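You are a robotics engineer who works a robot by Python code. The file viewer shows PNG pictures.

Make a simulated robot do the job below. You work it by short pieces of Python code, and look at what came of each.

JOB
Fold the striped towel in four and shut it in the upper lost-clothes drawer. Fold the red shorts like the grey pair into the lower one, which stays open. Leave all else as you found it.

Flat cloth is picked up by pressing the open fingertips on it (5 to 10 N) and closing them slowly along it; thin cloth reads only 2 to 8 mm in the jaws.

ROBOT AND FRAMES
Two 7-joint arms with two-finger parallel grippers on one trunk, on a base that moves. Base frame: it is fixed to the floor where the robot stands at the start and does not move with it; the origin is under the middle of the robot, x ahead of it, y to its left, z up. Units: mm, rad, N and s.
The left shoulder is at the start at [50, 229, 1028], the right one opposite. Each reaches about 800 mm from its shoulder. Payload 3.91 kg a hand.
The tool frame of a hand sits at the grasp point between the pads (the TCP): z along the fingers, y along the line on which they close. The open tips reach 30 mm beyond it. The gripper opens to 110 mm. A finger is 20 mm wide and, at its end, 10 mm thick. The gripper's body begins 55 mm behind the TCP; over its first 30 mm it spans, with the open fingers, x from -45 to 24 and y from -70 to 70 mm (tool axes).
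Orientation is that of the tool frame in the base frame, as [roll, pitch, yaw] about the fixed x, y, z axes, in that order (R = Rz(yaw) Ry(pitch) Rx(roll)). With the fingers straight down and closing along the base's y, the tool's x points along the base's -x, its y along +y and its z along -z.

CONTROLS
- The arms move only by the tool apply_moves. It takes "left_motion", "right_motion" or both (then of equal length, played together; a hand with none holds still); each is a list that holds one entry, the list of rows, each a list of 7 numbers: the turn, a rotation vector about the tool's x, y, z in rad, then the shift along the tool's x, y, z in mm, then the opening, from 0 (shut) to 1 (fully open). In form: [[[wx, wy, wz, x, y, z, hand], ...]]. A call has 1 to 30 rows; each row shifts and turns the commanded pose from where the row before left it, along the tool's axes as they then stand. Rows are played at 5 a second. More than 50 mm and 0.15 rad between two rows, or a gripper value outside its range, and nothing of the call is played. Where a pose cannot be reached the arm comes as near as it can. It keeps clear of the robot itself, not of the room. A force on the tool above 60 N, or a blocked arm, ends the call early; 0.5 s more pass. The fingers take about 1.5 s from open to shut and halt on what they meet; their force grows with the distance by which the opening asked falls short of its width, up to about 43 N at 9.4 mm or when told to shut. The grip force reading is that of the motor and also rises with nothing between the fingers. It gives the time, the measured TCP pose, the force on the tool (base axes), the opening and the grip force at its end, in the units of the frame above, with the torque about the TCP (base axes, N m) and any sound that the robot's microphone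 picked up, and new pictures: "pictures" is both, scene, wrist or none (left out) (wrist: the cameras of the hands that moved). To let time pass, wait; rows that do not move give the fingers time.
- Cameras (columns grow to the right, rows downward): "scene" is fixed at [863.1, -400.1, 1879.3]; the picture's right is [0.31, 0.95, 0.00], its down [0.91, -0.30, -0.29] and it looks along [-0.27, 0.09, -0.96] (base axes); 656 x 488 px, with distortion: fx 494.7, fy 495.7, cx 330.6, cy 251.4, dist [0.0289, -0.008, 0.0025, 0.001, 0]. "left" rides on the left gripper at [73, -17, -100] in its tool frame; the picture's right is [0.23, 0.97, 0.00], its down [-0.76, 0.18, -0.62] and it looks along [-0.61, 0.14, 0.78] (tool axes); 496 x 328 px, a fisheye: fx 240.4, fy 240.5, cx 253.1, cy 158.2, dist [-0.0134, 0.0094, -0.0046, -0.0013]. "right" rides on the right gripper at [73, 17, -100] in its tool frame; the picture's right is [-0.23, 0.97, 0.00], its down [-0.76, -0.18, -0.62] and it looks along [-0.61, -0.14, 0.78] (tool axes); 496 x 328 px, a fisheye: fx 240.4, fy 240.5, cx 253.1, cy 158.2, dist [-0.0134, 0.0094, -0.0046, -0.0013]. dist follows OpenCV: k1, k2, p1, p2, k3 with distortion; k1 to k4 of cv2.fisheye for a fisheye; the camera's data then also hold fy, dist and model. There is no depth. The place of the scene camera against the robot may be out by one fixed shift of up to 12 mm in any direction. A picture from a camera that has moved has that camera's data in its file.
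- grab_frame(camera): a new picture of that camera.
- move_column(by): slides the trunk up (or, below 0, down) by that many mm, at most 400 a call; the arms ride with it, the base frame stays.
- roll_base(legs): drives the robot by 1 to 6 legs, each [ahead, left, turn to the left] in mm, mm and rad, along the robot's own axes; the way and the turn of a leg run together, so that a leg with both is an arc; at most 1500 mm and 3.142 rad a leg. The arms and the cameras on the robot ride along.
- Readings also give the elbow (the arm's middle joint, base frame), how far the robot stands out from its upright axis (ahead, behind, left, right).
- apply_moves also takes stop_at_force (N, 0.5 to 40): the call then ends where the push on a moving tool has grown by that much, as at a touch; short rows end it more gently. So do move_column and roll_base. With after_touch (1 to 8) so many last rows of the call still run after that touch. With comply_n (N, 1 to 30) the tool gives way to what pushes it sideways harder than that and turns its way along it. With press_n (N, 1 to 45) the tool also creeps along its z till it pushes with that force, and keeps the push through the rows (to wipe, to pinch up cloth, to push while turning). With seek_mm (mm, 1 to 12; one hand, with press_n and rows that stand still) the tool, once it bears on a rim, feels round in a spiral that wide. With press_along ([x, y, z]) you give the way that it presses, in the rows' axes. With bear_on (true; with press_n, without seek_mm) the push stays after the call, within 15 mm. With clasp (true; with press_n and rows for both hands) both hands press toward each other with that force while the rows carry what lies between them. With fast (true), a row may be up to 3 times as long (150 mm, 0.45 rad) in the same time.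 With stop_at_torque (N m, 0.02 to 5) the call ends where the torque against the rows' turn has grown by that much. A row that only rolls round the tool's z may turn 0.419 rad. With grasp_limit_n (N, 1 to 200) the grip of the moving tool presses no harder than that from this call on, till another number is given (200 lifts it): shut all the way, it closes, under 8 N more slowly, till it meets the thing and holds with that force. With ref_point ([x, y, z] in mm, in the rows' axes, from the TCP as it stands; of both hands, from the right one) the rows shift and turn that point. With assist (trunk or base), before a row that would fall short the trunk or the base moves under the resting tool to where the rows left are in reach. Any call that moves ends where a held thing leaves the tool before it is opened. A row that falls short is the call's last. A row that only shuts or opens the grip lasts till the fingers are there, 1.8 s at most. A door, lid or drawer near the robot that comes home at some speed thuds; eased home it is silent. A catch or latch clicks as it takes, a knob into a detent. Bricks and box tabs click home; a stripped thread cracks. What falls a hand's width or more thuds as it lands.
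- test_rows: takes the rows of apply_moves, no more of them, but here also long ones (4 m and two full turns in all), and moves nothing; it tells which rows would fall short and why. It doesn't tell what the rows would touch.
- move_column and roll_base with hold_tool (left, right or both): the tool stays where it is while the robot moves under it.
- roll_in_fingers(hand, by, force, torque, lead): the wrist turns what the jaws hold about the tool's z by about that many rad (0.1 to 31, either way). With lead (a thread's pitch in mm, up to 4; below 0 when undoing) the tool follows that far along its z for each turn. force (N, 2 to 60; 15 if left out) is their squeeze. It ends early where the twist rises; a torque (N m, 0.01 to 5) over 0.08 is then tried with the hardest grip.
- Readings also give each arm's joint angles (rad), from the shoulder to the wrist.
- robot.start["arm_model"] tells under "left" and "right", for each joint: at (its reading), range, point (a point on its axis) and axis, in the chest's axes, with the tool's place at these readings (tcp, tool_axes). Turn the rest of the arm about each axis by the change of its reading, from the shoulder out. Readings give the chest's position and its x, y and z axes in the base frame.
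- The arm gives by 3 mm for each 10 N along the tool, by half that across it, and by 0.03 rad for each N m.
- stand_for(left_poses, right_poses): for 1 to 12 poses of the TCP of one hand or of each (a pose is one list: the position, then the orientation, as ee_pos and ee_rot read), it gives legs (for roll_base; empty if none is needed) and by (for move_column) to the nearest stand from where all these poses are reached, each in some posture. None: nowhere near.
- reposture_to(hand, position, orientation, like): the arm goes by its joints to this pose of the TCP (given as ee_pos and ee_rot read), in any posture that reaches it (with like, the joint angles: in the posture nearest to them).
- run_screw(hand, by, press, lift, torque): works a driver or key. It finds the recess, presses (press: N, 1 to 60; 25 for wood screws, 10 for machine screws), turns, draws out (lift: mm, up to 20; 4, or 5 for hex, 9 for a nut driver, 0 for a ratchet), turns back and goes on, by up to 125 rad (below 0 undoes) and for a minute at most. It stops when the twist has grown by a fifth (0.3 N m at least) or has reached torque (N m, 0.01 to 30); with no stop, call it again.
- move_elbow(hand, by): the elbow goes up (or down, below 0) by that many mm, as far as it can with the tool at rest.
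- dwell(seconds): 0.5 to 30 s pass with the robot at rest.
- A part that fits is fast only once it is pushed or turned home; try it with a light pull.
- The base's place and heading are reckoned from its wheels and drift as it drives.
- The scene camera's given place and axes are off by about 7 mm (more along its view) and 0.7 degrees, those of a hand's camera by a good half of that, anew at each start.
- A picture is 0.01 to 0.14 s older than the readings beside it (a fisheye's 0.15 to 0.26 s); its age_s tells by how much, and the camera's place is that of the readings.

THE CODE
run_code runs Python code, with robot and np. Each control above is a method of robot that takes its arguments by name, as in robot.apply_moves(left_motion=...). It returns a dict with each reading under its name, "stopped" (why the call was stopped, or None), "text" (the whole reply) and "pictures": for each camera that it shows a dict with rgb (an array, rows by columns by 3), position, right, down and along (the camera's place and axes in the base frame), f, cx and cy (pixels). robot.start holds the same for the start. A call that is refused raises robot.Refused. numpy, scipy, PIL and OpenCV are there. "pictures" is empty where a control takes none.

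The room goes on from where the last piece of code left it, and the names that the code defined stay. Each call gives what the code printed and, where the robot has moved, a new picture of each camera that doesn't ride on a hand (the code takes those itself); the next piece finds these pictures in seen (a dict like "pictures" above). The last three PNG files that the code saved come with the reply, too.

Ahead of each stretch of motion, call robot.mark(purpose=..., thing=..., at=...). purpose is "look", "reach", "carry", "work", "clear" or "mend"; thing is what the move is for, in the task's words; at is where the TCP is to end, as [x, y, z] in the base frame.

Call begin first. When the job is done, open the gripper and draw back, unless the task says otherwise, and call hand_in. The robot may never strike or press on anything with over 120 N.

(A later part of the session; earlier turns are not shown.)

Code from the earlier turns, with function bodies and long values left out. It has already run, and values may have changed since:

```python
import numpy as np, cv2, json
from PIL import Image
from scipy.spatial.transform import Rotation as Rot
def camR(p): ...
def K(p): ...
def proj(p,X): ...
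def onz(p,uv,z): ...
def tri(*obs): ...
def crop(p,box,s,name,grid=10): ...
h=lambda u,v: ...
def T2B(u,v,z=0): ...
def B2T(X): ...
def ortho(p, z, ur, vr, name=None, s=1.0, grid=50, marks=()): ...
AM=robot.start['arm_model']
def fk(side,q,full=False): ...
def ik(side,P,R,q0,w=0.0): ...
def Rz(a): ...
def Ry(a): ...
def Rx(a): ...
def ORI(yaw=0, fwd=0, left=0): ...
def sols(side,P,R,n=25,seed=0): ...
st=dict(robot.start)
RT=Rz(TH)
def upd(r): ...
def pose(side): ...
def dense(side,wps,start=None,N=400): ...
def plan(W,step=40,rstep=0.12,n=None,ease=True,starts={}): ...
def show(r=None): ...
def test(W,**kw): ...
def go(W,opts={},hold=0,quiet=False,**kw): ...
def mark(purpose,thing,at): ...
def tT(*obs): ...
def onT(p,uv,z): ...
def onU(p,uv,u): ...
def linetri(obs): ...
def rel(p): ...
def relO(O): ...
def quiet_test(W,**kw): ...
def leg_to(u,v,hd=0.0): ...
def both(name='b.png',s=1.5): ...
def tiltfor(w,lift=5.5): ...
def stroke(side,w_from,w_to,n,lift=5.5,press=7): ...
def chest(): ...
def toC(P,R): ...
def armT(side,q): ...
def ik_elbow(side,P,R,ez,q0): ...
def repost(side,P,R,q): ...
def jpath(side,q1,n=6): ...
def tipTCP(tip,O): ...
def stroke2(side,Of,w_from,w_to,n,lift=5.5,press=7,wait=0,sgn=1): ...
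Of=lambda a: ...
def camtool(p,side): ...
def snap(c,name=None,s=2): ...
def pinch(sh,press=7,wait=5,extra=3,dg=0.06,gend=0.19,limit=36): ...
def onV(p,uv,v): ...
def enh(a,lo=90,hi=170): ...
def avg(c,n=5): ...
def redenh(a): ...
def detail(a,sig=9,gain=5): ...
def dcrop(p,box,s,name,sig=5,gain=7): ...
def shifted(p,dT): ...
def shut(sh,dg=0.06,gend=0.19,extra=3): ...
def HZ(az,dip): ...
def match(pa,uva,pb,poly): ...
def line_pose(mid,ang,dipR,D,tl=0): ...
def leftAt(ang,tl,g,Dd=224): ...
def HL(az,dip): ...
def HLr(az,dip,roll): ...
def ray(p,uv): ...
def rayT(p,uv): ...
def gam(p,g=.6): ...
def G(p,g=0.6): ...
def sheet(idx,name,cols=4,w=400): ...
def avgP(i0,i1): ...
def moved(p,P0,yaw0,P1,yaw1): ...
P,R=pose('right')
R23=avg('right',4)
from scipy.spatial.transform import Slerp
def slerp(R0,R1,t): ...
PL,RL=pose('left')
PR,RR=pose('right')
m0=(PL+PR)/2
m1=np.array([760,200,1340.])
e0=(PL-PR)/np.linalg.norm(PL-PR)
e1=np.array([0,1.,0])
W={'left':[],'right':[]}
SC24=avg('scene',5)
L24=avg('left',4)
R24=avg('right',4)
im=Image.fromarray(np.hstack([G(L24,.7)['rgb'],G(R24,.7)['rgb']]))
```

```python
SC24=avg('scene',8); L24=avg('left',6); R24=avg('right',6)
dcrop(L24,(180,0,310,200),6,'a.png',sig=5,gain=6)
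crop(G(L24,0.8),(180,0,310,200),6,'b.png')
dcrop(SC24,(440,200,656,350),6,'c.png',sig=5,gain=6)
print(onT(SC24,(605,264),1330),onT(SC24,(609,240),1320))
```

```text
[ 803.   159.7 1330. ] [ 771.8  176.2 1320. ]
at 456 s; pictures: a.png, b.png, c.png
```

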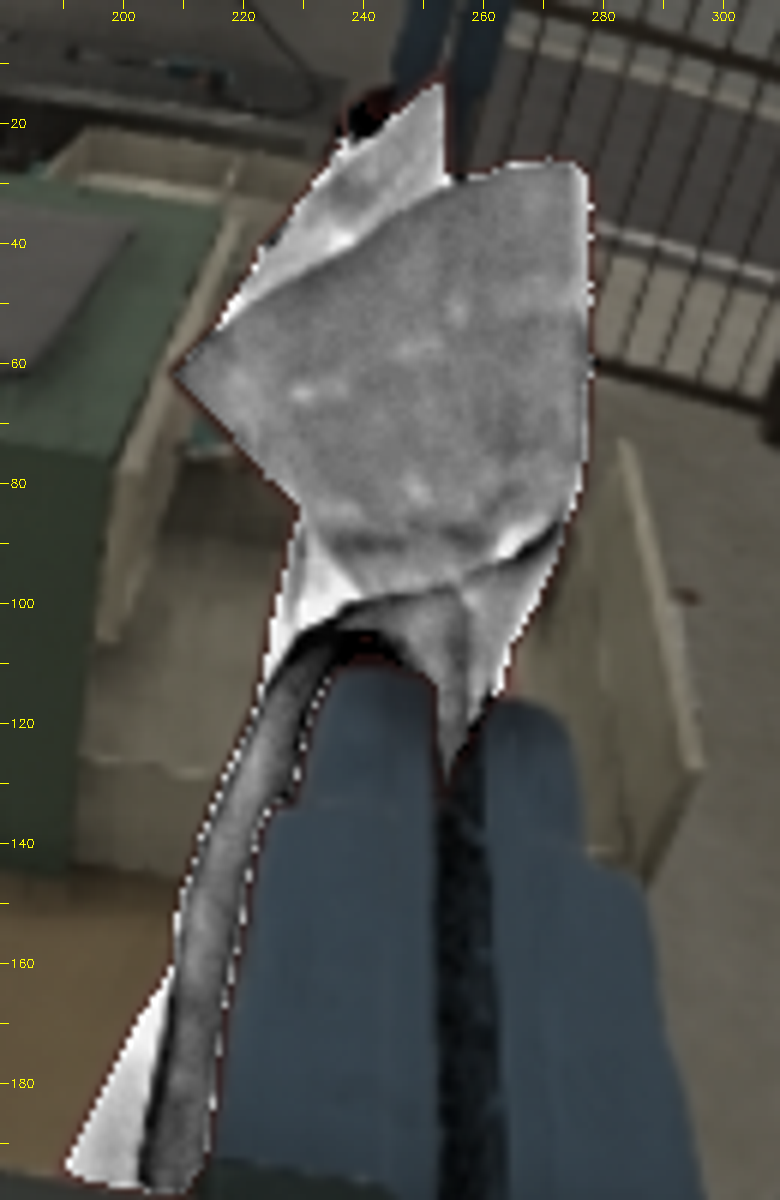

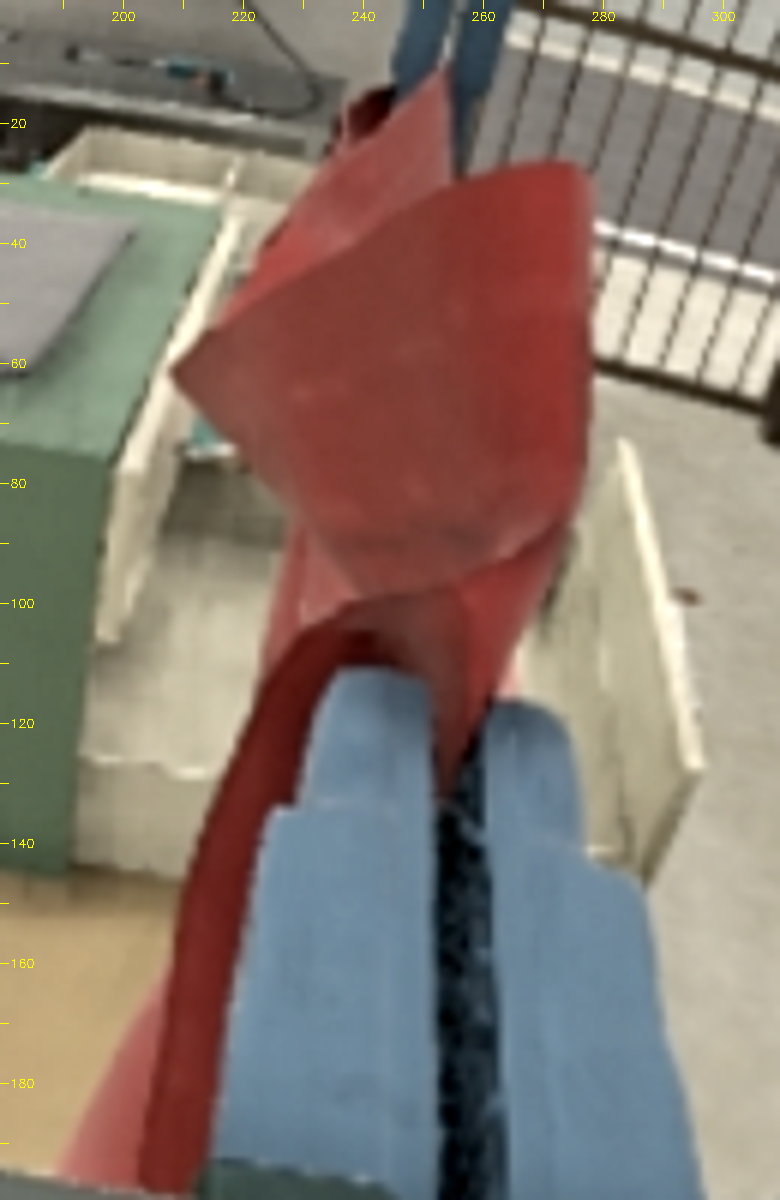

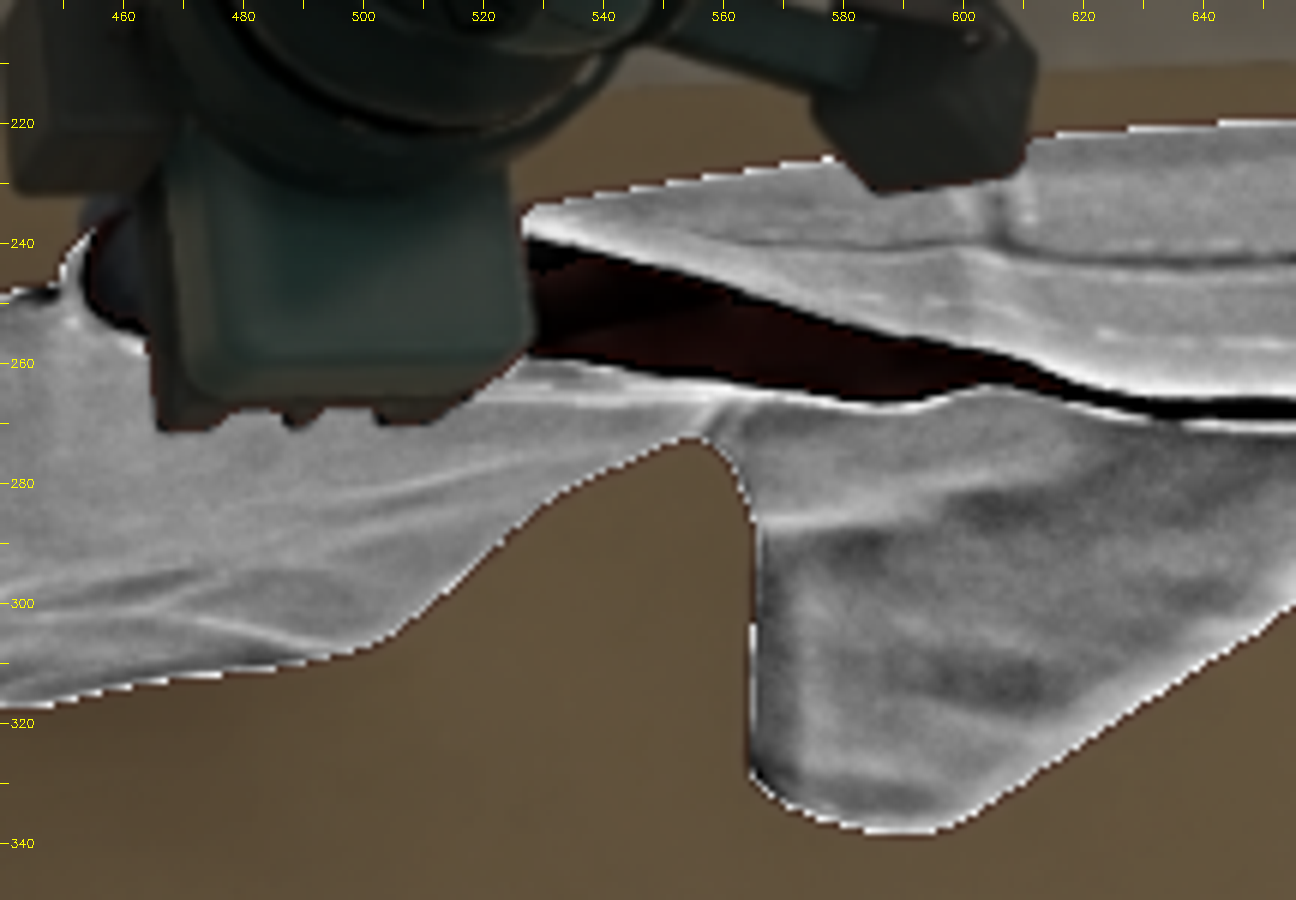

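```python
for X in [(803,160,1330),(772,176,1320),(750,180,1320),(760,10,1340),(760,361,1337),(800,260,1330),(800,330,1330)]:
    print(X,np.round(proj(L24,RT@np.array(X,float)),1))
print(np.round(B2T(L24['position'])))
edge=[(528,238),(560,248),(590,256),(610,260),(630,265),(656,266)]
for uv in [(240,22),(230,34),(218,52),(208,62),(240,38),(255,30),(275,27)]:
    print(uv,match(L24,uv,SC24,edge))
sil=[(528,233),(580,226),(620,222),(656,219)]
for uv in [(275,27),(277,50),(276,80)]: print('sil',uv,match(L24,uv,SC24,sil))
crop(G(R24,0.7),(180,0,320,150),6,'a.png')
```

```text
(803, 160, 1330) [[223.7  31.9]]
(772, 176, 1320) [[244.2  46.8]]
(750, 180, 1320) [[260.8  51.6]]
(760, 10, 1340) [[258.3  10.5]]
(760, 361, 1337) [[251.2 128.8]]
(800, 260, 1330) [[213.   61.1]]
(800, 330, 1330) [[197.4  99.3]]
[ 777.  476. 1431.]
(240, 22) (array([ 785.7,  115.1, 1336.5]), [0.1, 0.1], (np.float64(565.4), np.float64(249.4)))
(230, 34) (array([ 794.5,  155.3, 1327.1]), [0.0, 0.0], (np.float64(598.2), np.float64(257.6)))
(218, 52) (array([ 802.1,  199.5, 1315.3]), [0.0, 0.0], (np.float64(632.5), np.float64(265.1)))
(208, 62) (array([ 806.4,  227.8, 1313.3]), [2.5, 2.5], (np.float64(656.0), np.float64(266.0)))
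(240, 38) (array([ 780.2,  127.7, 1315. ]), [0.1, 0.1], (np.float64(566.9), np.float64(249.8)))
(255, 30) (array([ 762.1,   83. , 1319.1]), [2.4, 2.4], (np.float64(528.0), np.float64(238.0)))
(275, 27) (array([ 747.5,   82.4, 1327.4]), [18.7, 18.7], (np.float64(528.0), np.float64(238.0)))
sil (275, 27) (array([ 753.2,  209. , 1361.5]), [8.7, 8.7], (np.float64(655.5), np.float64(219.0)))
sil (277, 50) (array([ 745.8,  223.2, 1339.7]), [8.8, 8.8], (np.float64(654.4), np.float64(219.1)))
sil (276, 80) (array([ 738.3,  241.9, 1312.4]), [7.1, 7.1], (np.float64(654.4), np.float64(219.1)))
at 456 s; pictures: a.png
```

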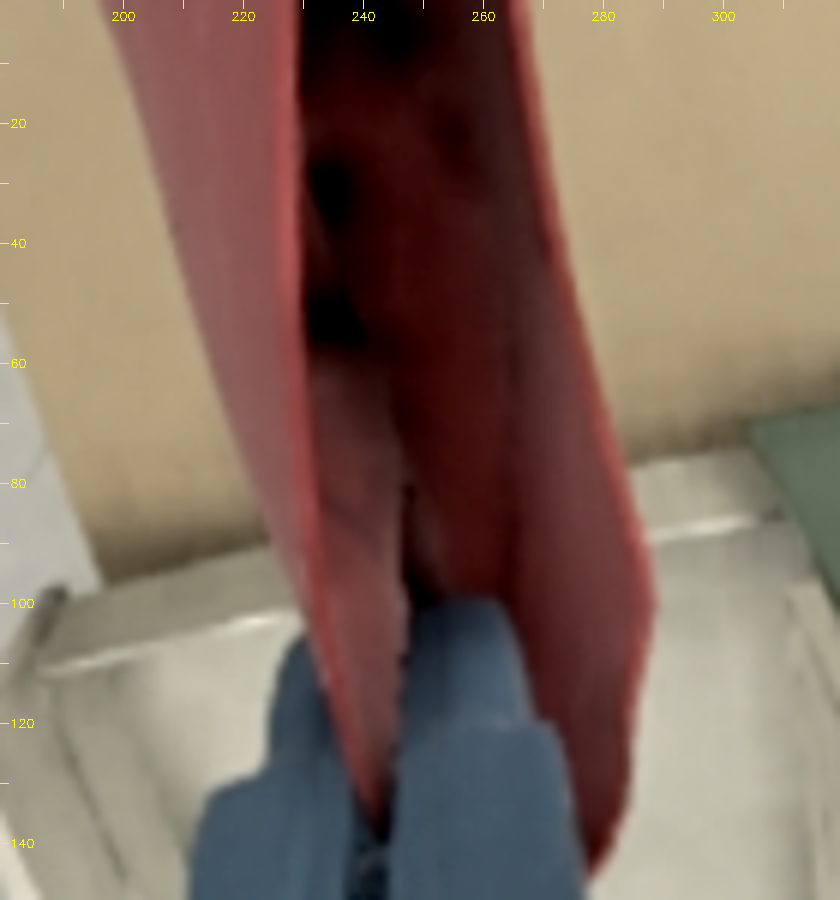

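```python
print(leg_to(170,255,0))
```

```text
[-205.3447959291527, 75.28831002161289, -0.0030000000000000027]
at 456 s; pictures: none, as the robot has not moved
```

```python
mark('carry','red shorts',(760,200,1340))
r=upd(robot.roll_base(legs=[leg_to(170,255,0)],hold_tool='both')); show(r)
def Ry_(a): return Rot.from_euler('y',a,degrees=True).as_matrix()
def Rx_(a): return Rot.from_euler('x',a,degrees=True).as_matrix()
def Rz_(a): return Rot.from_euler('z',a,degrees=True).as_matrix()
def LO(az,dip,roll): return Rz_(az)@Rx_(dip)@Ry_(-roll)@HL(0,0)
def RO(tilt,az=0): return Rz_(az)@ORI(-90,tilt,0)
path=[(915,1275,40,(40,8,10),0),(880,1215,45,(38,12,25),5),(765,1085,55,(28,22,50),18),(645,955,65,(18,34,75),32),(565,868,72,(12,42,88),44),(510,810,75,(10,45,90),50)]
W={'left':[],'right':[]}
for u,z,tl,lo,du in path:
    Rl=LO(*lo); dv=np.sqrt(349**2-du**2)
    tipL=np.array([u+du,10+dv,max(z-3-(50-du)*0.3,826)])
    W['left'].append((tipL-30*Rl[:,2],Rl,0)); W['right'].append((np.array([u,10,z]),RO(tl),0))
Wa={k:v[:1] for k,v in W.items()}
print(quiet_test(Wa,step=25,rstep=0.1))
print(quiet_test(W,step=49,rstep=0.14))
```

```text
left T [ 759.8  392.8 1340.4] z [ 0.   -0.99 -0.14] y [-1. -0.  0.] w 3.4 gf 40.7 F [-0.1  -1.17 -0.9 ] q [1.861, 0.654, -1.841, 0.995, 0.079, 1.265, -1.473] elb [ 468.  654. 1347.]
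right T [ 762.1   11.9 1339.7] z [-0.01 -0.   -1.  ] y [ 1.    0.   -0.01] w 2.2 gf 42.9 F [-0.01  0.41 -0.6 ] q [2.176, 0.234, -2.255, 0.555, -0.838, 1.831, -1.361] elb [ 480.  -34. 1442.]
base T [172.9 249.3] 0.001 chest z 1278.4 clock 460.5 stopped None
  > stops so far: 1
(9, 'every row is in reach')
(23, 'right hand would fall short: row 2, 3, 16, 17, 18, 19, 20, 21, 22, 23 (row 2: the arm is stretched; short by 36.0 mm and 0.087 rad; another posture of the arm reaches the last pose; with assist the robot looks for a place from which the rows are in reach)')
at 461 s; pictures: scene
```

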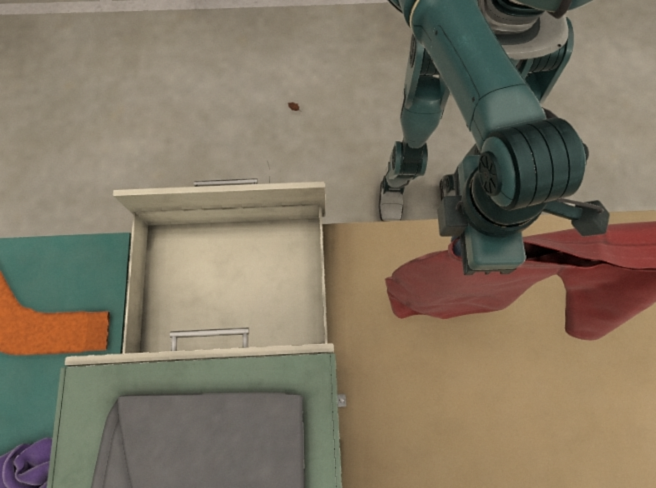

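```python
am=robot.start['arm_model']['right']
print([ (j['range']) for j in am['joints']] if 'joints' in am else am)
for tl in [45,55,65,75]:
  for az in [0,20,35]:
    W2={'right':[(np.array([760,10,1085.]),RO(45,az/2),0),(np.array([510,10,810.]),RO(tl,az),0)]}
    print(tl,az,quiet_test(W2,step=49,rstep=0.14))
```

```text
{'at': [0.01117, 2.40559, 0.52063, 1.4495, -0.68941, 2.01743, -2.82604], 'range': [[-1.15192, 2.96706], [-0.40143, 2.56563], [-2.56563, 2.56563], [0.03491, 2.51327], [-2.86234, 2.86234], [-2.00713, 2.00713], [-3.00197, 3.00197]], 'point': [[50.0, -164.6, 0.0], [50.0, -229.0, 0.0], [49.2, -291.4, 68.9], [64.7, -429.7, 236.6], [144.7, -416.6, 291.9], [319.4, -358.5, 379.7], [319.2, -358.3, 324.7]], 'axis': [[0.0, -1.0, 0.0], [-0.9999, 0.0, -0.0112], [-0.0083, -0.6713, 0.7412], [-0.5039, 0.643, 0.5768], [0.8564, 0.2848, 0.4307], [-0.3171, 0.9484, 0.0035], [-0.0024, 0.003, -1.0]], 'slides': [False, False, False, False, False, False, False], 'tcp': [318.9, -358.0, 189.7], 'tool_axes': [[-1.0, -0.0072, 0.0023], [-0.0072, 1.0, 0.003], [-0.0024, 0.003, -1.0]]}
45 0 (18, 'right hand would fall short: row 13, 14, 15, 16, 17, 18 (row 13: joint 5 at its end (1 is at the shoulder); short by 15.0 mm and 0.0 rad; another posture of the arm reaches the last pose; with assist the robot looks for a place from which the rows are in reach)')
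45 20 (18, 'every row is in reach')
45 35 (18, 'every row is in reach')
55 0 (18, 'right hand would fall short: row 12, 13, 14, 15, 16, 17, 18 (row 12: joint 5 at its end (1 is at the shoulder); short by 16.0 mm and 0.017 rad; another posture of the arm reaches the last pose; with assist the robot looks for a place from which the rows are in reach)')
55 20 (18, 'every row is in reach')
55 35 (18, 'every row is in reach')
65 0 (18, 'right hand would fall short: row 11, 12, 13, 14, 15, 16, 17, 18 (row 11: joint 5 at its end (1 is at the shoulder); short by 6.0 mm and 0.0 rad; another posture of the arm reaches the last pose; with assist the robot looks for a place from which the rows are in reach)')
65 20 (18, 'every row is in reach')
65 35 (18, 'every row is in reach')
75 0 (18, 'right hand would fall short: row 11, 12, 13, 14, 15, 16, 17, 18 (row 11: joint 5 at its end (1 is at the shoulder); short by 23.0 mm and 0.035 rad; another posture of the arm reaches the last pose; with assist the robot looks for a place from which the rows are in reach)')
75 20 (18, 'every row is in reach')
75 35 (18, 'every row is in reach')
at 462 s; pictures: scene
```

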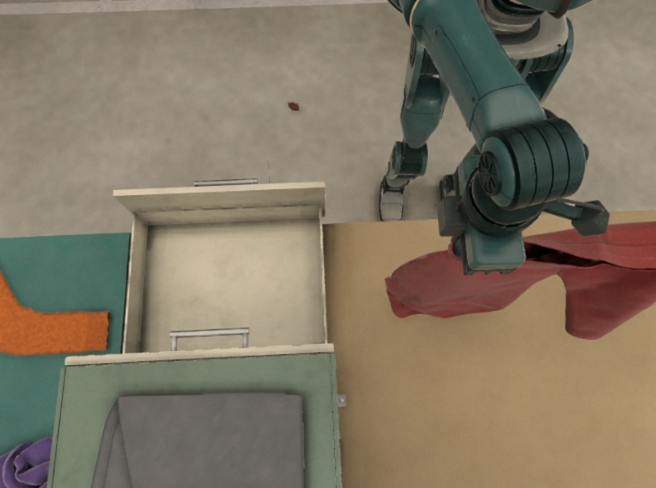

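```python
def longtest(W):
    M={}
    for s_,w in W.items():
        P,R=pose(s_); rows=[]
        for (P1,R1,g) in w:
            P1=np.array(P1,float)
            rows.append([float(a) for a in np.r_[Rot.from_matrix(R.T@R1).as_rotvec(),R.T@(P1-P),g]]); P,R=P1,R1
        M[s_+'_motion']=[rows]
    return robot.test_rows(**M)['text']
def RF(tilt,az,roll): return RO(tilt,az)@Rz_(-roll)
for azl,tl in [(20,75),(25,65),(30,60)]:
  for az2,tl2 in [(0,75),(15,70),(25,65)]:
    w=[((830,10,1310),RO(30),0),((905,10,1275),RO(48),0),((765,10,1085),RO(52,azl/2),0),((645,10,955),RO(58,azl*.8),0),((510,10,810),RO(tl,azl),0)]
    for a in [30,60,90,120,150,180]:
        w.append(((510,178-168*np.cos(np.radians(a)),812+150*np.sin(np.radians(a))),RF(tl+(tl2-tl)*a/180,azl+(az2-azl)*a/180,a),0))
    print(azl,tl,az2,tl2,longtest({'right':w}))
```

```text
20 75 0 75 right hand would fall short: row 8, 9, 10, 11 (row 8: joint 5, 7 at its end (1 is at the shoulder); short by 81.0 mm and 0.471 rad; the last pose is in reach with the trunk moved by -50.0 mm; with assist the robot looks for a place from which the rows are in reach)
20 75 15 70 right hand would fall short: row 8, 9, 10, 11 (row 8: joint 5, 7 at its end (1 is at the shoulder); short by 71.0 mm and 0.419 rad; another posture of the arm reaches the last pose; with assist the robot looks for a place from which the rows are in reach)
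20 75 25 65 right hand would fall short: row 8, 9, 10, 11 (row 8: joint 5, 7 at its end (1 is at the shoulder); short by 63.0 mm and 0.384 rad; another posture of the arm reaches the last pose; with assist the robot looks for a place from which the rows are in reach)
25 65 0 75 right hand would fall short: row 8, 9, 10, 11 (row 8: joint 5, 7 at its end (1 is at the shoulder); short by 79.0 mm and 0.471 rad; the last pose is in reach with the trunk moved by -50.0 mm; with assist the robot looks for a place from which the rows are in reach)
25 65 15 70 right hand would fall short: row 8, 9, 10, 11 (row 8: joint 5, 7 at its end (1 is at the shoulder); short by 68.0 mm and 0.401 rad; another posture of the arm reaches the last pose; with assist the robot looks for a place from which the rows are in reach)
25 65 25 65 right hand would fall short: row 8, 9, 10, 11 (row 8: joint 5, 7 at its end (1 is at the shoulder); short by 60.0 mm and 0.367 rad; another posture of the arm reaches the last pose; with assist the robot looks for a place from which the rows are in reach)
30 60 0 75 right hand would fall short: row 8, 9, 10, 11 (row 8: joint 5, 7 at its end (1 is at the shoulder); short by 75.0 mm and 0.419 rad; the last pose is in reach with the trunk moved by -50.0 mm; with assist the robot looks for a place from which the rows are in reach)
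30 60 15 70 right hand would fall short: row 8, 9, 10, 11 (row 8: joint 5, 7 at its end (1 is at the shoulder); short by 63.0 mm and 0.367 rad; another posture of the arm reaches the last pose; with assist the robot looks for a place from which the rows are in reach)
30 60 25 65 right hand would fall short: row 8, 9, 10, 11 (row 8: joint 5, 7 at its end (1 is at the shoulder); short by 53.0 mm and 0.314 rad; another posture of the arm reaches the last pose; with assist the robot looks for a place from which the rows are in reach)
at 462 s; pictures: scene
```

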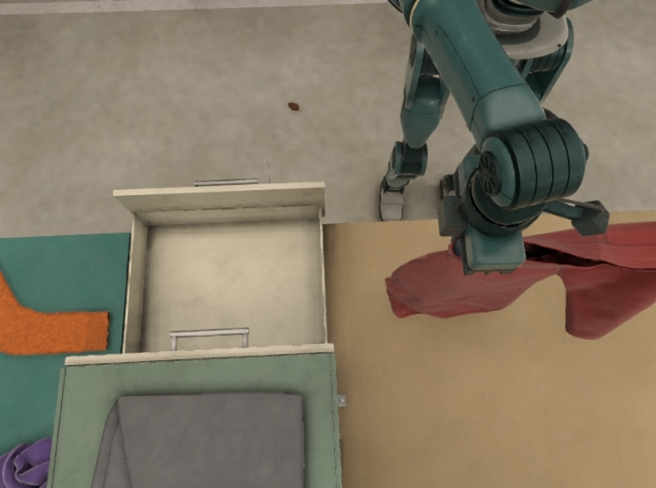

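```python
def track(side,w,q0=None,wt=0.03,n=4):
    q=np.array(st[side+'_joint angles'] if q0 is None else q0,float); P,R=pose(side) if q0 is None else fk(side,q); rg=np.array(AM[side]['range'])
    for (P1,R1,g) in w:
        P1=np.array(P1,float)
        for t in np.linspace(0,1,n+1)[1:]:
            q,e=ik(side,P+(P1-P)*t,slerp(R,R1,t),q,wt)
        P,R=P1,R1; print(np.round(P1),np.round(q,2),round(e,3))
    return q
azl,tl,az2,tl2=20,75,15,70
w=[((830,10,1310),RO(30),0),((905,10,1275),RO(48),0),((765,10,1085),RO(52,azl/2),0),((645,10,955),RO(58,azl*.8),0),((510,10,810),RO(tl,azl),0)]
for a in [30,60,90,120,150,180]:
    w.append(((510,178-168*np.cos(np.radians(a)),812+150*np.sin(np.radians(a))),RF(tl+(tl2-tl)*a/180,azl+(az2-azl)*a/180,a),0))
track('right',w)
print('end sols'); 
for q in sols('right',w[-1][0],w[-1][1],20): print(np.round(q,2))
```

```text
[ 830.   10. 1310.] [ 2.61 -0.11 -0.59  0.13 -2.54  0.53 -1.31] 8.295
[ 905.   10. 1275.] [ 2.55 -0.11 -0.66  0.13 -2.55  0.44 -1.32] 8.124
[ 765.   10. 1085.] [ 2.57 -0.14 -0.6   0.13 -2.47  0.54 -1.4 ] 5.911
[645.  10. 955.] [ 2.62 -0.15 -0.56  0.13 -2.4   0.66 -1.43] 4.302
[510.  10. 810.] [ 2.7  -0.19 -0.42  0.13 -2.47  0.8  -1.44] 2.411
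[510.  33. 887.] [ 2.72 -0.2  -0.47  0.13 -2.44  0.71 -1.93] 3.065
[510.  94. 942.] [ 2.73 -0.24 -0.58  0.13 -2.36  0.64 -2.38] 3.648
[510. 178. 962.] [ 2.73 -0.3  -0.72  0.13 -2.26  0.59 -2.82] 4.051
[510. 262. 942.] [ 2.78 -0.35 -1.61  0.18 -1.58  0.5  -3.  ] 4.198
[510. 323. 887.] [ 2.8  -0.4  -1.98  0.29 -1.61  0.41 -3.  ] 4.099
[510. 346. 812.] [ 2.81 -0.4  -2.26  0.44 -1.81  0.23 -3.  ] 3.776
end sols
at 462 s; pictures: none, as the robot has not moved
```

```python
print(st['chest position'],st['chest axes'])
def toC(P,R,dC=(0,0,0)):
    A=np.array(st['chest axes'],float).reshape(3,3); C=np.array(st['chest position'],float)+RT@np.array(dC,float)
    return A@(RT@np.array(P,float)-C),A@RT@R
print(toC(*pose('right'))[0],fk('right',st['right_joint angles'])[0])
def track(side,w,q0=None,wt=0.03,n=4,dC=(0,0,0),pr=True):
    q=np.array(st[side+'_joint angles'] if q0 is None else q0,float); P,R=fk(side,q); em=0
    for (P1,R1,g) in w:
        Pt=P1; P1,R1=toC(P1,R1,dC)
        for t in np.linspace(0,1,n+1)[1:]:
            q,e=ik(side,P+(P1-P)*t,slerp(R,R1,t),q,wt); em=max(em,e)
        P,R=P1,R1
        if pr: print(np.round(Pt),np.round(q,2),round(e,3))
    return q,em
track('right',w)
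for dz in [0,-150]:
    print('end sols',dz)
    for q in sols('right',*toC(w[-1][0],w[-1][1],(0,0,dz)),16): print(np.round(q,2))
print('lay sols')
for q in sols('right',*toC(w[4][0],w[4][1]),16): print(np.round(q,2))
```

```text
[230.7, 197.5, 1278.4] [[0.9658, -0.2594, -0.0001], [0.2594, 0.9658, 0.0], [0.0001, -0.0001, 1.0]]
[ 590.55 -240.66   61.39] [ 590.59 -241.04   61.16]
[ 830   10 1310] [ 2.26  0.42 -2.29  1.03 -1.06  1.12 -1.13] 0.0
[ 905   10 1275] [ 2.13  0.38 -2.36  0.98 -1.25  0.7  -1.01] 0.0
[ 765   10 1085] [ 1.96  0.84 -2.34  1.82 -2.55  0.57 -0.06] 0.001
[645  10 955] [-0.03  0.78 -0.38  2.04 -2.86  0.69 -1.07] 0.002
[510  10 810] [-0.52  0.52 -0.27  1.66 -2.86 -0.29 -1.52] 0.0
[510.  33. 887.] [-0.65  0.47 -0.15  2.01 -2.86 -0.02 -2.1 ] 0.0
[510.  94. 942.] [-0.67  0.21 -0.17  2.23 -2.86  0.26 -2.85] 0.0
[510. 178. 962.] [-0.44  0.44 -0.38  2.26 -2.86  0.43 -3.  ] 0.668
[510. 262. 942.] [ 0.22  0.6  -0.92  2.18 -2.86  0.84 -3.  ] 1.241
[510. 323. 887.] [ 1.32 -0.4  -2.57  1.73 -2.86  1.7  -1.64] 0.235
[510. 346. 812.] [ 1.11 -0.4  -2.57  1.43 -2.86  1.54 -2.27] 0.442
end sols 0
[ 0.27  0.08 -1.55  1.35  2.11  1.14 -2.98]
[-0.43 -0.37 -0.49  1.35 -2.25 -0.3   0.25]
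[-0.41 -0.34 -0.53  1.35  1.    0.34 -2.97]
[-0.29 -0.18 -0.74  1.35 -1.74 -0.52  0.  ]
end sols -150
[ 0.85  0.06 -1.94  1.88  2.7   1.7  -3.  ]
[-0.6  -0.4  -0.7   1.88 -1.15 -0.41 -1.04]
[ 1.47 -0.4  -2.44  1.88 -2.86  1.77 -2.21]
[ 1.47 -0.4  -2.44  1.88 -2.86  1.77 -2.21]
[ 1.47 -0.4  -2.44  1.88 -2.86  1.77 -2.21]
[-0.6  -0.39 -0.7   1.88 -1.15 -0.42 -1.04]
[-0.3  -0.12 -0.94  1.88 -1.11 -0.8  -0.73]
lay sols
[ 0.83  0.83 -2.38  1.66  1.94  1.32  0.97]
[ 0.87 -0.39  2.45  1.66  0.29 -1.94 -1.05]
[-0.55  0.41 -0.15  1.66 -0.21  0.29  2.03]
[-0.52  0.52 -0.28  1.66 -2.84 -0.29 -1.54]
[ 0.62  0.94 -2.05  1.66 -1.34 -1.15 -2.23]
[ 0.61  0.94 -2.03  1.66 -1.34 -1.14 -2.23]
[-0.44 -0.24  0.49  1.66  1.58 -0.85 -0.31]
[-0.03  0.95 -1.15  1.66 -1.67 -0.76 -2.26]
[2.94 2.26 2.24 1.66 1.34 0.64 0.91]
[-0.22  0.88 -0.88  1.66 -1.82 -0.63 -2.22]
[-0.33 -0.39  0.69  1.66  1.43 -1.03 -0.33]
[2.92 2.26 2.26 1.66 1.32 0.63 0.92]
at 462 s; pictures: none, as the robot has not moved
```

```python
for azl,tl in [(15,45),(20,50),(25,55)]:
  for az2,tl2,ro in [(0,45,90),(0,45,120),(10,55,100),(0,30,120),(0,60,90)]:
    w=[((830,10,1310),RO(30),0),((905,10,1275),RO(48),0),((765,10,1085),RO(45,azl/2),0),((645,10,955),RO(45,azl*.8),0),((510,10,825),RO(tl,azl),0)]
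    for a in [30,60,90,120,150,180]:
        w.append(((510,178-168*np.cos(np.radians(a)),825+140*np.sin(np.radians(a))),RF(tl+(tl2-tl)*a/180,azl+(az2-azl)*a/180,ro*a/180),0))
    print(azl,tl,az2,tl2,ro,longtest({'right':w})[:150])
```

```text
15 45 0 45 90 right hand would fall short: row 7, 8, 9, 10, 11 (row 7: the arm would meet the robot's body; short by 80.0 mm and 0.244 rad; another posture of the a
15 45 0 45 120 right hand would fall short: row 7, 8, 9, 10, 11 (row 7: the arm would meet the robot's body; short by 80.0 mm and 0.314 rad; another posture of the a
15 45 10 55 100 right hand would fall short: row 7, 8, 9, 10, 11 (row 7: the arm would meet the robot's body; short by 64.0 mm and 0.227 rad; another posture of the a
15 45 0 30 120 right hand would fall short: row 6, 7, 8, 9, 10, 11 (row 6: the arm would meet the robot's body; short by 11.0 mm and 0.052 rad; another posture of th
15 45 0 60 90 right hand would fall short: row 7, 8, 9, 10, 11 (row 7: the arm would meet the robot's body; short by 71.0 mm and 0.209 rad; another posture of the a
20 50 0 45 90 right hand would fall short: row 7, 8, 9, 10, 11 (row 7: the arm would meet the robot's body; short by 48.0 mm and 0.14 rad; another posture of the ar
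20 50 0 45 120 right hand would fall short: row 7, 8, 9, 10, 11 (row 7: the arm would meet the robot's body; short by 48.0 mm and 0.192 rad; another posture of the a
20 50 10 55 100 right hand would fall short: row 7, 8, 9, 10, 11 (row 7: the arm would meet the robot's body; short by 28.0 mm and 0.087 rad; another posture of the a
20 50 0 30 120 right hand would fall short: row 7, 8, 9, 10, 11 (row 7: the arm would meet the robot's body; short by 57.0 mm and 0.227 rad; another posture of the a
20 50 0 60 90 right hand would fall short: row 7, 8, 9, 10, 11 (row 7: the arm would meet the robot's body; short by 39.0 mm and 0.105 rad; another posture of the a
25 55 0 45 90 right hand would fall short: row 7, 8, 9, 10, 11 (row 7: the arm would meet the robot's body; short by 20.0 mm and 0.052 rad; another posture of the a
25 55 0 45 120 right hand would fall short: row 7, 8, 9, 10, 11 (row 7: the arm would meet the robot's body; short by 21.0 mm and 0.087 rad; another posture of the a
25 55 10 55 100 right hand would fall short: row 8, 9, 10, 11 (row 8: the arm would meet the robot's body; short by 85.0 mm and 0.262 rad; another posture of the arm 
25 55 0 30 120 right hand would fall short: row 7, 8, 9, 10, 11 (row 7: the arm would meet the robot's body; short by 31.0 mm and 0.122 rad; another posture of the a
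25 55 0 60 90 right hand would fall short: row 7, 8, 9, 10, 11 (row 7: the arm would meet the robot's body; short by 10.0 mm and 0.035 rad; another posture of the a
at 462 s; pictures: scene
```

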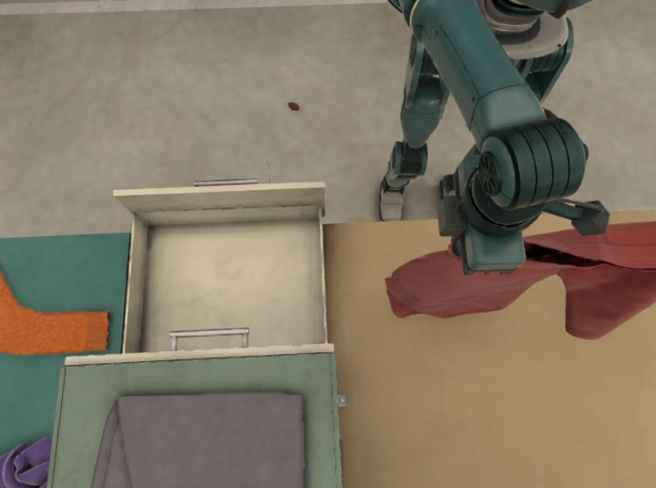

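```python
for dz in [0,120]:
 for azl,tl in [(10,45),(20,55)]:
  for az2,tl2,ro in [(0,45,90),(0,45,120),(10,55,120)]:
    w=[((830,10,1310),RO(30),0),((905,10,1275),RO(48),0),((765,10,1085),RO(45,azl/2),0),((700,10,955+dz),RO(45,azl*.8),0),((640,10,825+dz),RO(tl,azl),0)]
    for a in [30,60,90,120,150,180]:
        w.append(((640,178-168*np.cos(np.radians(a)),825+dz+140*np.sin(np.radians(a))),RF(tl+(tl2-tl)*a/180,azl+(az2-azl)*a/180,ro*a/180),0))
    print(dz,azl,tl,az2,tl2,ro,longtest({'right':w})[:150])
```

```text
0 10 45 0 45 90 right hand would fall short: row 5, 6, 7, 8, 9, 10, 11 (row 5: joint 5 at its end (1 is at the shoulder); short by 66.0 mm and 0.017 rad; another post
0 10 45 0 45 120 right hand would fall short: row 5, 6, 7, 8, 9, 10, 11 (row 5: joint 5 at its end (1 is at the shoulder); short by 66.0 mm and 0.017 rad; another post
0 10 45 10 55 120 right hand would fall short: row 5, 6, 7, 8, 9, 10, 11 (row 5: joint 5 at its end (1 is at the shoulder); short by 66.0 mm and 0.017 rad; another post
0 20 55 0 45 90 right hand would fall short: row 7, 8, 9, 10, 11 (row 7: joint 5 at its end (1 is at the shoulder); short by 49.0 mm and 0.14 rad; another posture of 
0 20 55 0 45 120 right hand would fall short: row 7, 8, 9, 10, 11 (row 7: joint 5 at its end (1 is at the shoulder); short by 49.0 mm and 0.192 rad; another posture of
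0 20 55 10 55 120 right hand would fall short: row 7, 8, 9, 10, 11 (row 7: joint 5 at its end (1 is at the shoulder); short by 26.0 mm and 0.105 rad; another posture of
120 10 45 0 45 90 every row is in reach
120 10 45 0 45 120 every row is in reach
120 10 45 10 55 120 every row is in reach
120 20 55 0 45 90 every row is in reach
120 20 55 0 45 120 every row is in reach
120 20 55 10 55 120 every row is in reach
at 462 s; pictures: scene
```

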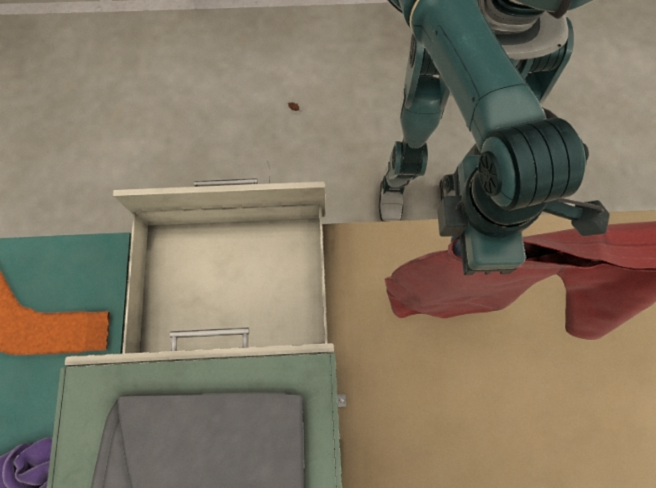

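```python
r=upd(robot.grab_frame(camera='scene')) if False else None
print(pose('left')[0],pose('right')[0],st['left_grip_width'],st['right_grip_width'])
def pair(u,z,tl,az,lo,du,zl=None):
    Rl=LO(*lo); dv=np.sqrt(349**2-du**2)
    tipL=np.array([u+du,11+dv,zl if zl is not None else z-3-(50-du)*0.15])
    return (tipL-30*Rl[:,2],Rl,0),(np.array([u,11,z],float),RO(tl,az),0)
a=pair(825,1315,28,0,(22,8,5),0); b=pair(900,1275,48,0,(40,8,10),0)
W={'left':[a[0],b[0]],'right':[a[1],b[1]]}
t=quiet_test(W,step=22,rstep=0.09); print(t)
if 'every row' in t[1]:
    mark('carry','red shorts',(900,185,1275))
    r=go(W,step=22,rstep=0.09,quiet=True)
    r=upd(robot.move_column(by=-130,hold_tool='both')); show(r)
    both('b.png')
```

```text
[ 759.84  392.82 1340.4 ] [ 762.08   11.91 1339.7 ] 3.4 2.2
(12, 'every row is in reach')
left T [ 880.4  382.4 1269.4] z [ 0.64 -0.76 -0.13] y [-0.77 -0.62 -0.17] w 3.4 gf 40.5 F [-0.13 -1.8  -1.4 ] q [2.032, 0.51, -2.011, 0.948, 0.049, 0.552, -1.365] elb [ 474.  616. 1264.]
right T [ 900.1   11.2 1275.5] z [ 0.74  0.   -0.67] y [0.67 0.01 0.74] w 2.0 gf 43.3 F [ 0.13  1.8  -0.6 ] q [2.142, 0.286, -2.023, 0.597, -1.267, 1.065, -1.283] elb [ 481.  -48. 1303.]
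base T [173.  249.2] 0.001 chest z 1147.5 clock 467.6 stopped None
  > stops so far: 1
at 469 s; pictures: scene, b.png
```

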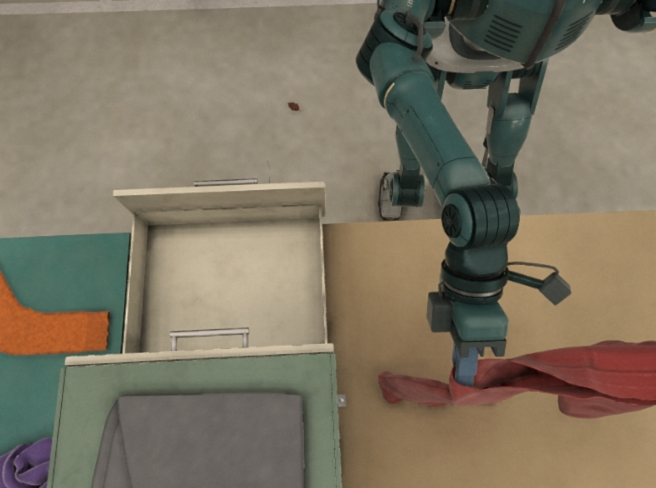

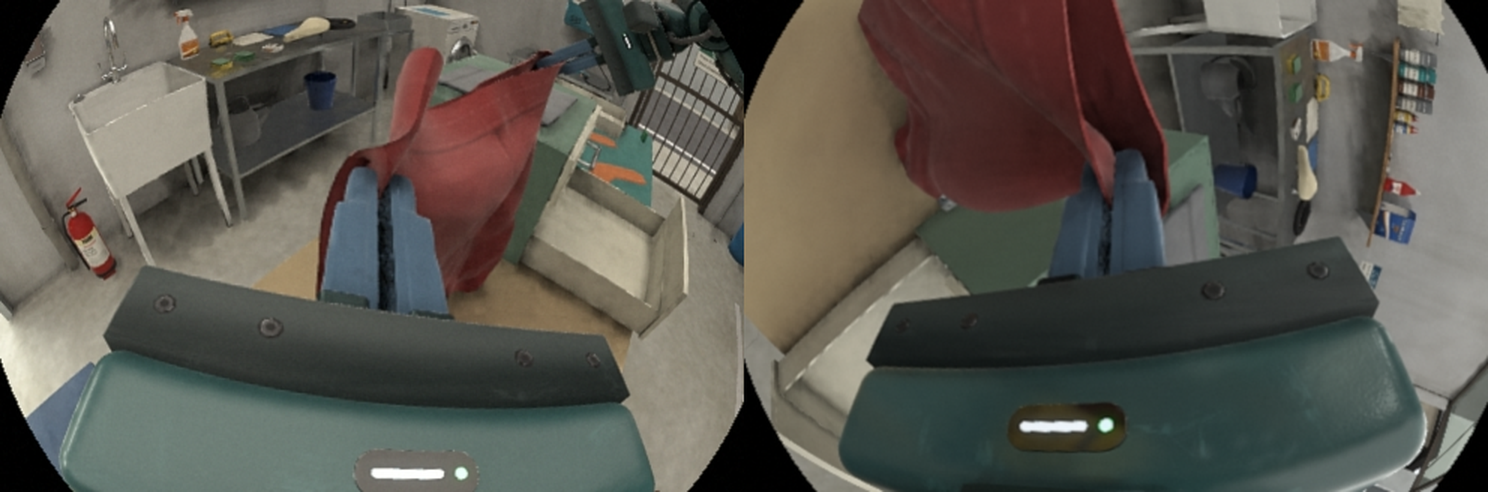

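```python
pts=[pair(868,1238,48,0,(38,10,20),4),pair(815,1180,47,3,(34,15,35),10),pair(760,1095,46,7,(28,22,50),18),pair(718,1005,45,10,(22,30,65),26),pair(700,950,45,12,(18,35,75),32)]
W={'left':[p[0] for p in pts],'right':[p[1] for p in pts]}
t=quiet_test(W,step=35,rstep=0.12); print(t)
if 'every row' in t[1]:
    mark('work','red shorts',(700,185,950))
    r=go(W,step=35,rstep=0.12)
    S=avg('scene',4); ortho(S,805,(500,1150),(-150,620),'a.png',1.4); both('b.png')
```

```text
(15, 'every row is in reach')
left T [724.8 384.9 960.7] z [ 0.25 -0.78 -0.57] y [-0.42  0.45 -0.79] w 3.4 gf 40.5 F [-0.17 -1.29 -0.6 ] q [1.684, 0.826, -1.988, 1.539, -0.532, 0.579, -2.525] elb [ 443.  696. 1166.]
right T [700.3  13.4 948.9] z [ 0.69  0.15 -0.7 ] y [0.69 0.14 0.71] w 2.0 gf 42.9 F [0.55 1.39 0.3 ] q [1.869, 1.026, -2.157, 2.035, -2.377, 0.752, -0.33] elb [ 393. -234. 1189.]
base T [173.  249.2] 0.001 chest z 1148.5 clock 473.1 stopped None
  > left joints allow a turn about the tool's z of: [0.698, -6.109]
  > right joints allow a turn about the tool's z of: [3.665, -2.967]
  > stops so far: 1
at 474 s; pictures: scene, a.png, b.png
```

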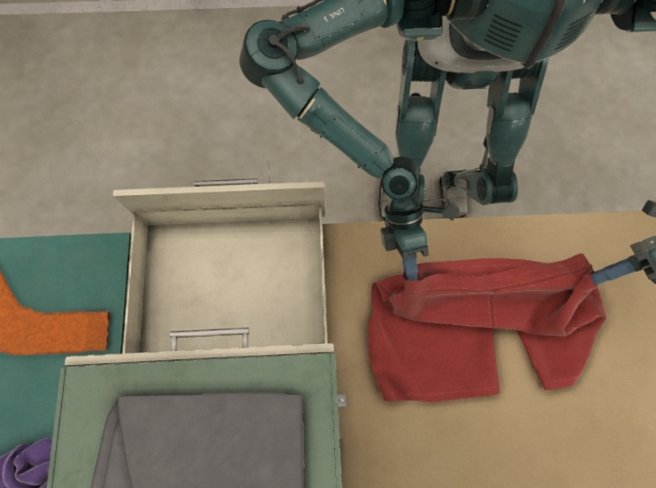

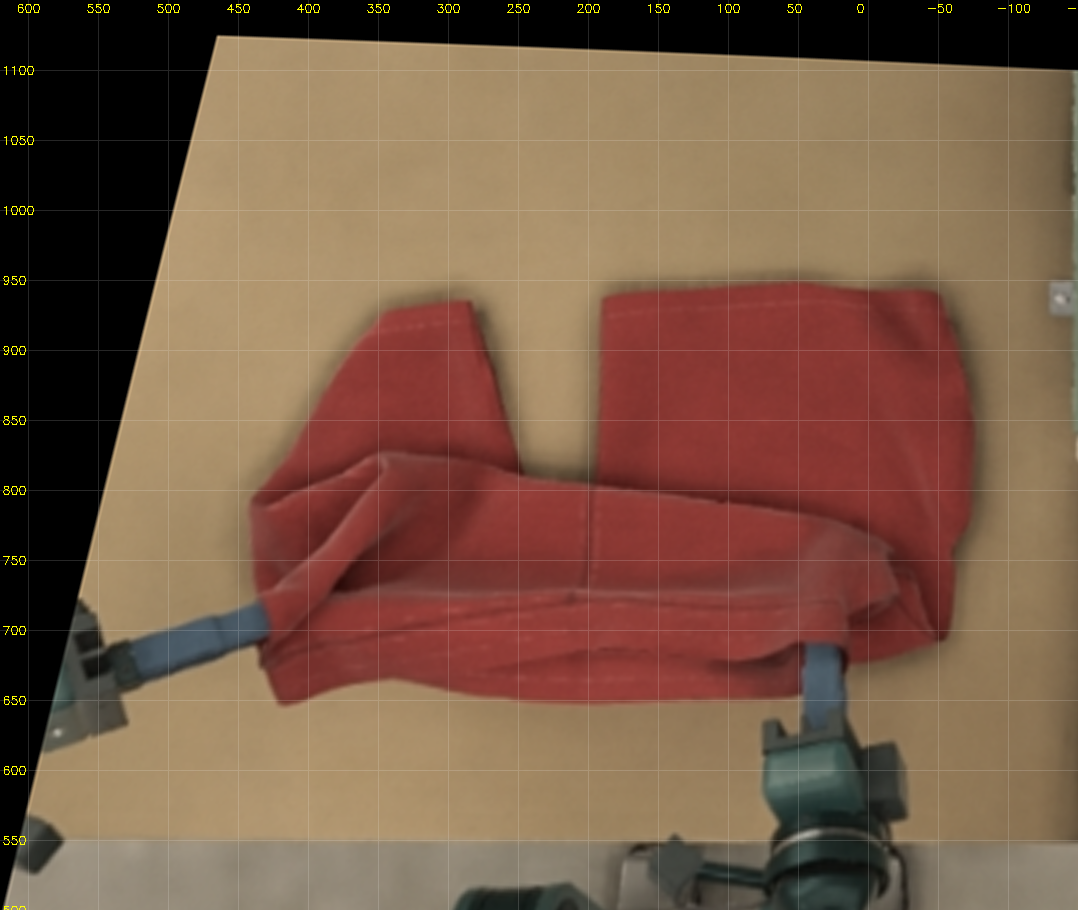

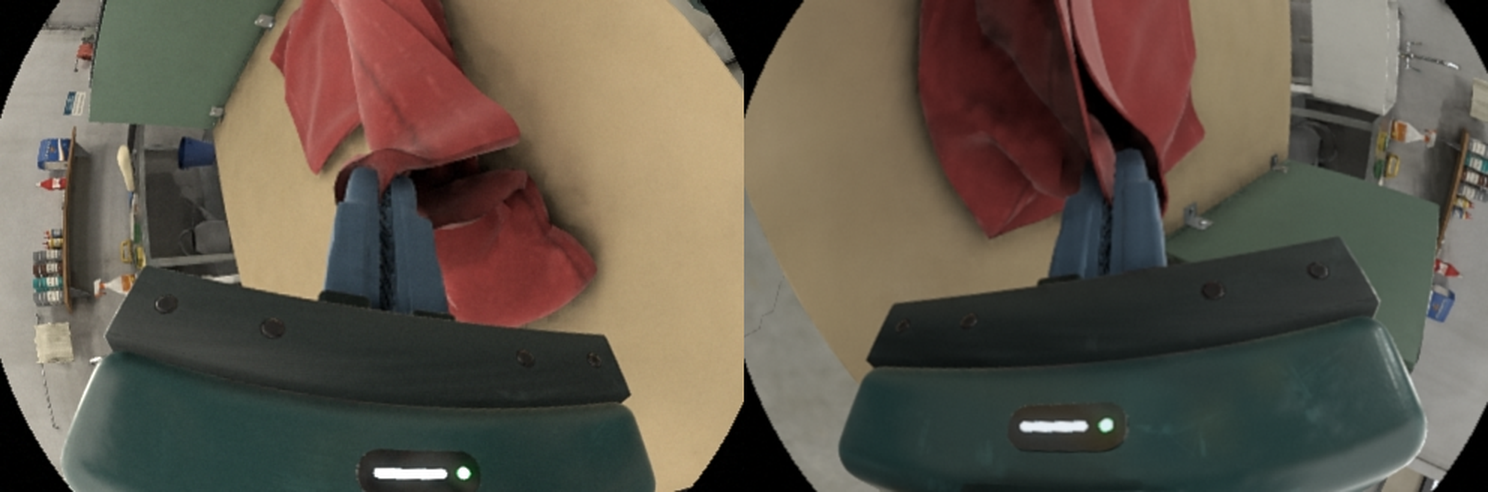

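```python
mark('work','red shorts',(515,185,830))
r=upd(robot.roll_base(legs=[leg_to(45,250,0)]))
print(pose('left')[0],pose('right')[0])
pts=[pair(535,880,48,14,(14,40,84),42),pair(505,828,52,15,(10,45,88),48,zl=830)]
W={'left':[p[0] for p in pts],'right':[p[1] for p in pts]}
t=quiet_test(W,step=20,rstep=0.1); print(t)
S=avg('scene',4); ortho(S,805,(450,1100),(-150,620),'a.png',1.4)
```

```text
[597.76 383.75 960.8 ] [572.63  12.82 949.7 ]
(9, 'every row is in reach')
at 477 s; pictures: scene, a.png
```

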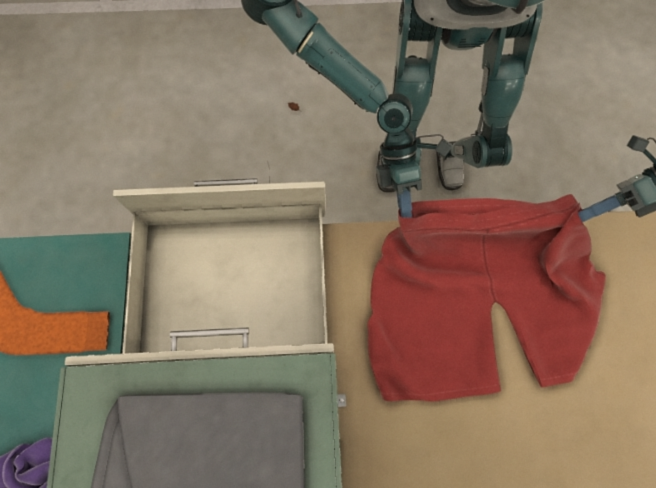

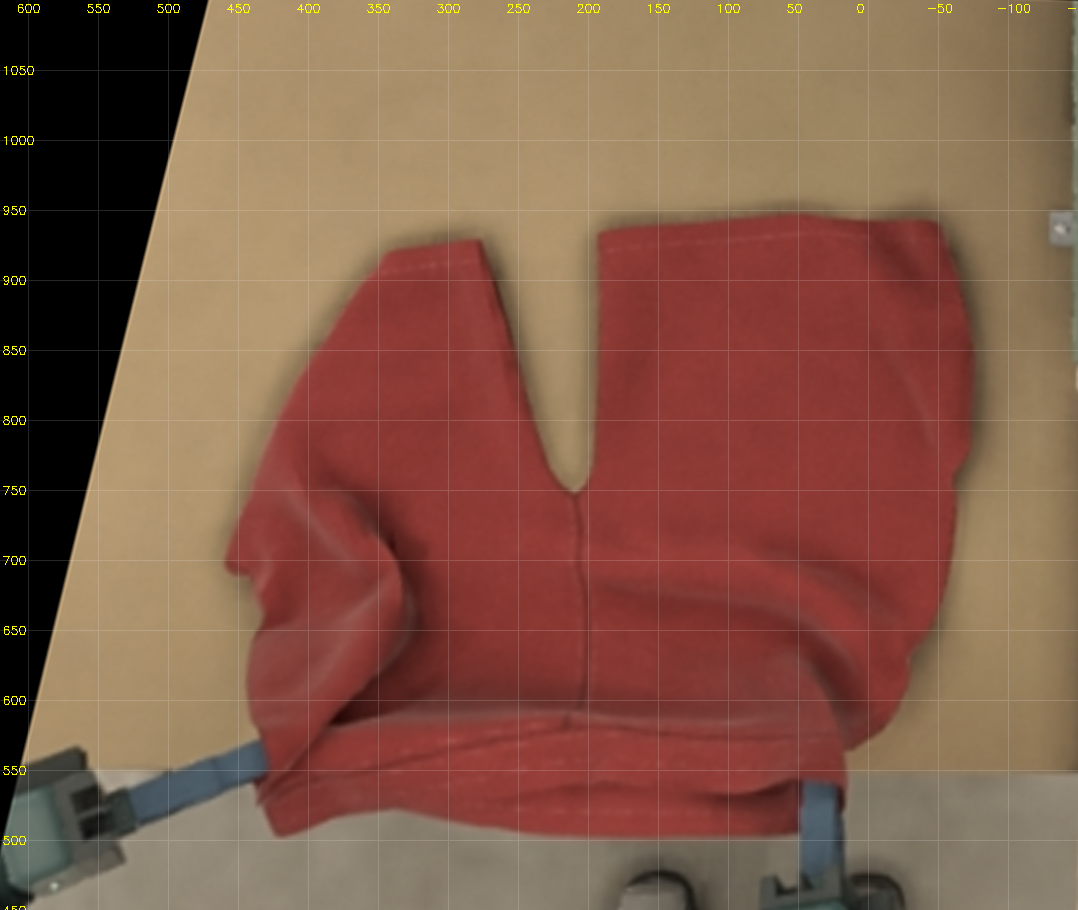

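```python
r=go(W,step=20,rstep=0.1)
S=avg('scene',4); ortho(S,805,(450,1100),(-150,620),'a.png',1.4); both('b.png')
```

```text
left T [548.6 377.5 851.1] z [ 0.12 -0.7  -0.7 ] y [-0.16  0.69 -0.71] w 3.2 gf 40.7 F [ 0.02 -1.24  0.2 ] q [1.506, 0.78, -2.005, 1.553, -0.764, 0.567, -2.751] elb [ 325.  685. 1124.]
right T [504.7  10.8 827.4] z [ 0.76  0.2  -0.62] y [0.6  0.16 0.79] w 2.0 gf 43.2 F [0.57 1.71 1.  ] q [0.086, 0.922, -0.539, 2.098, -2.848, 0.806, -0.892] elb [ 128. -218.  954.]
base T [ 42.3 247.7] 0.002 chest z 1147.9 clock 479.2 stopped None
  > left joints allow a turn about the tool's z of: [0.349, -6.283]
  > right joints allow a turn about the tool's z of: [2.618, -2.094]
  > stops so far: 1
at 479 s; pictures: scene, a.png, b.png
```

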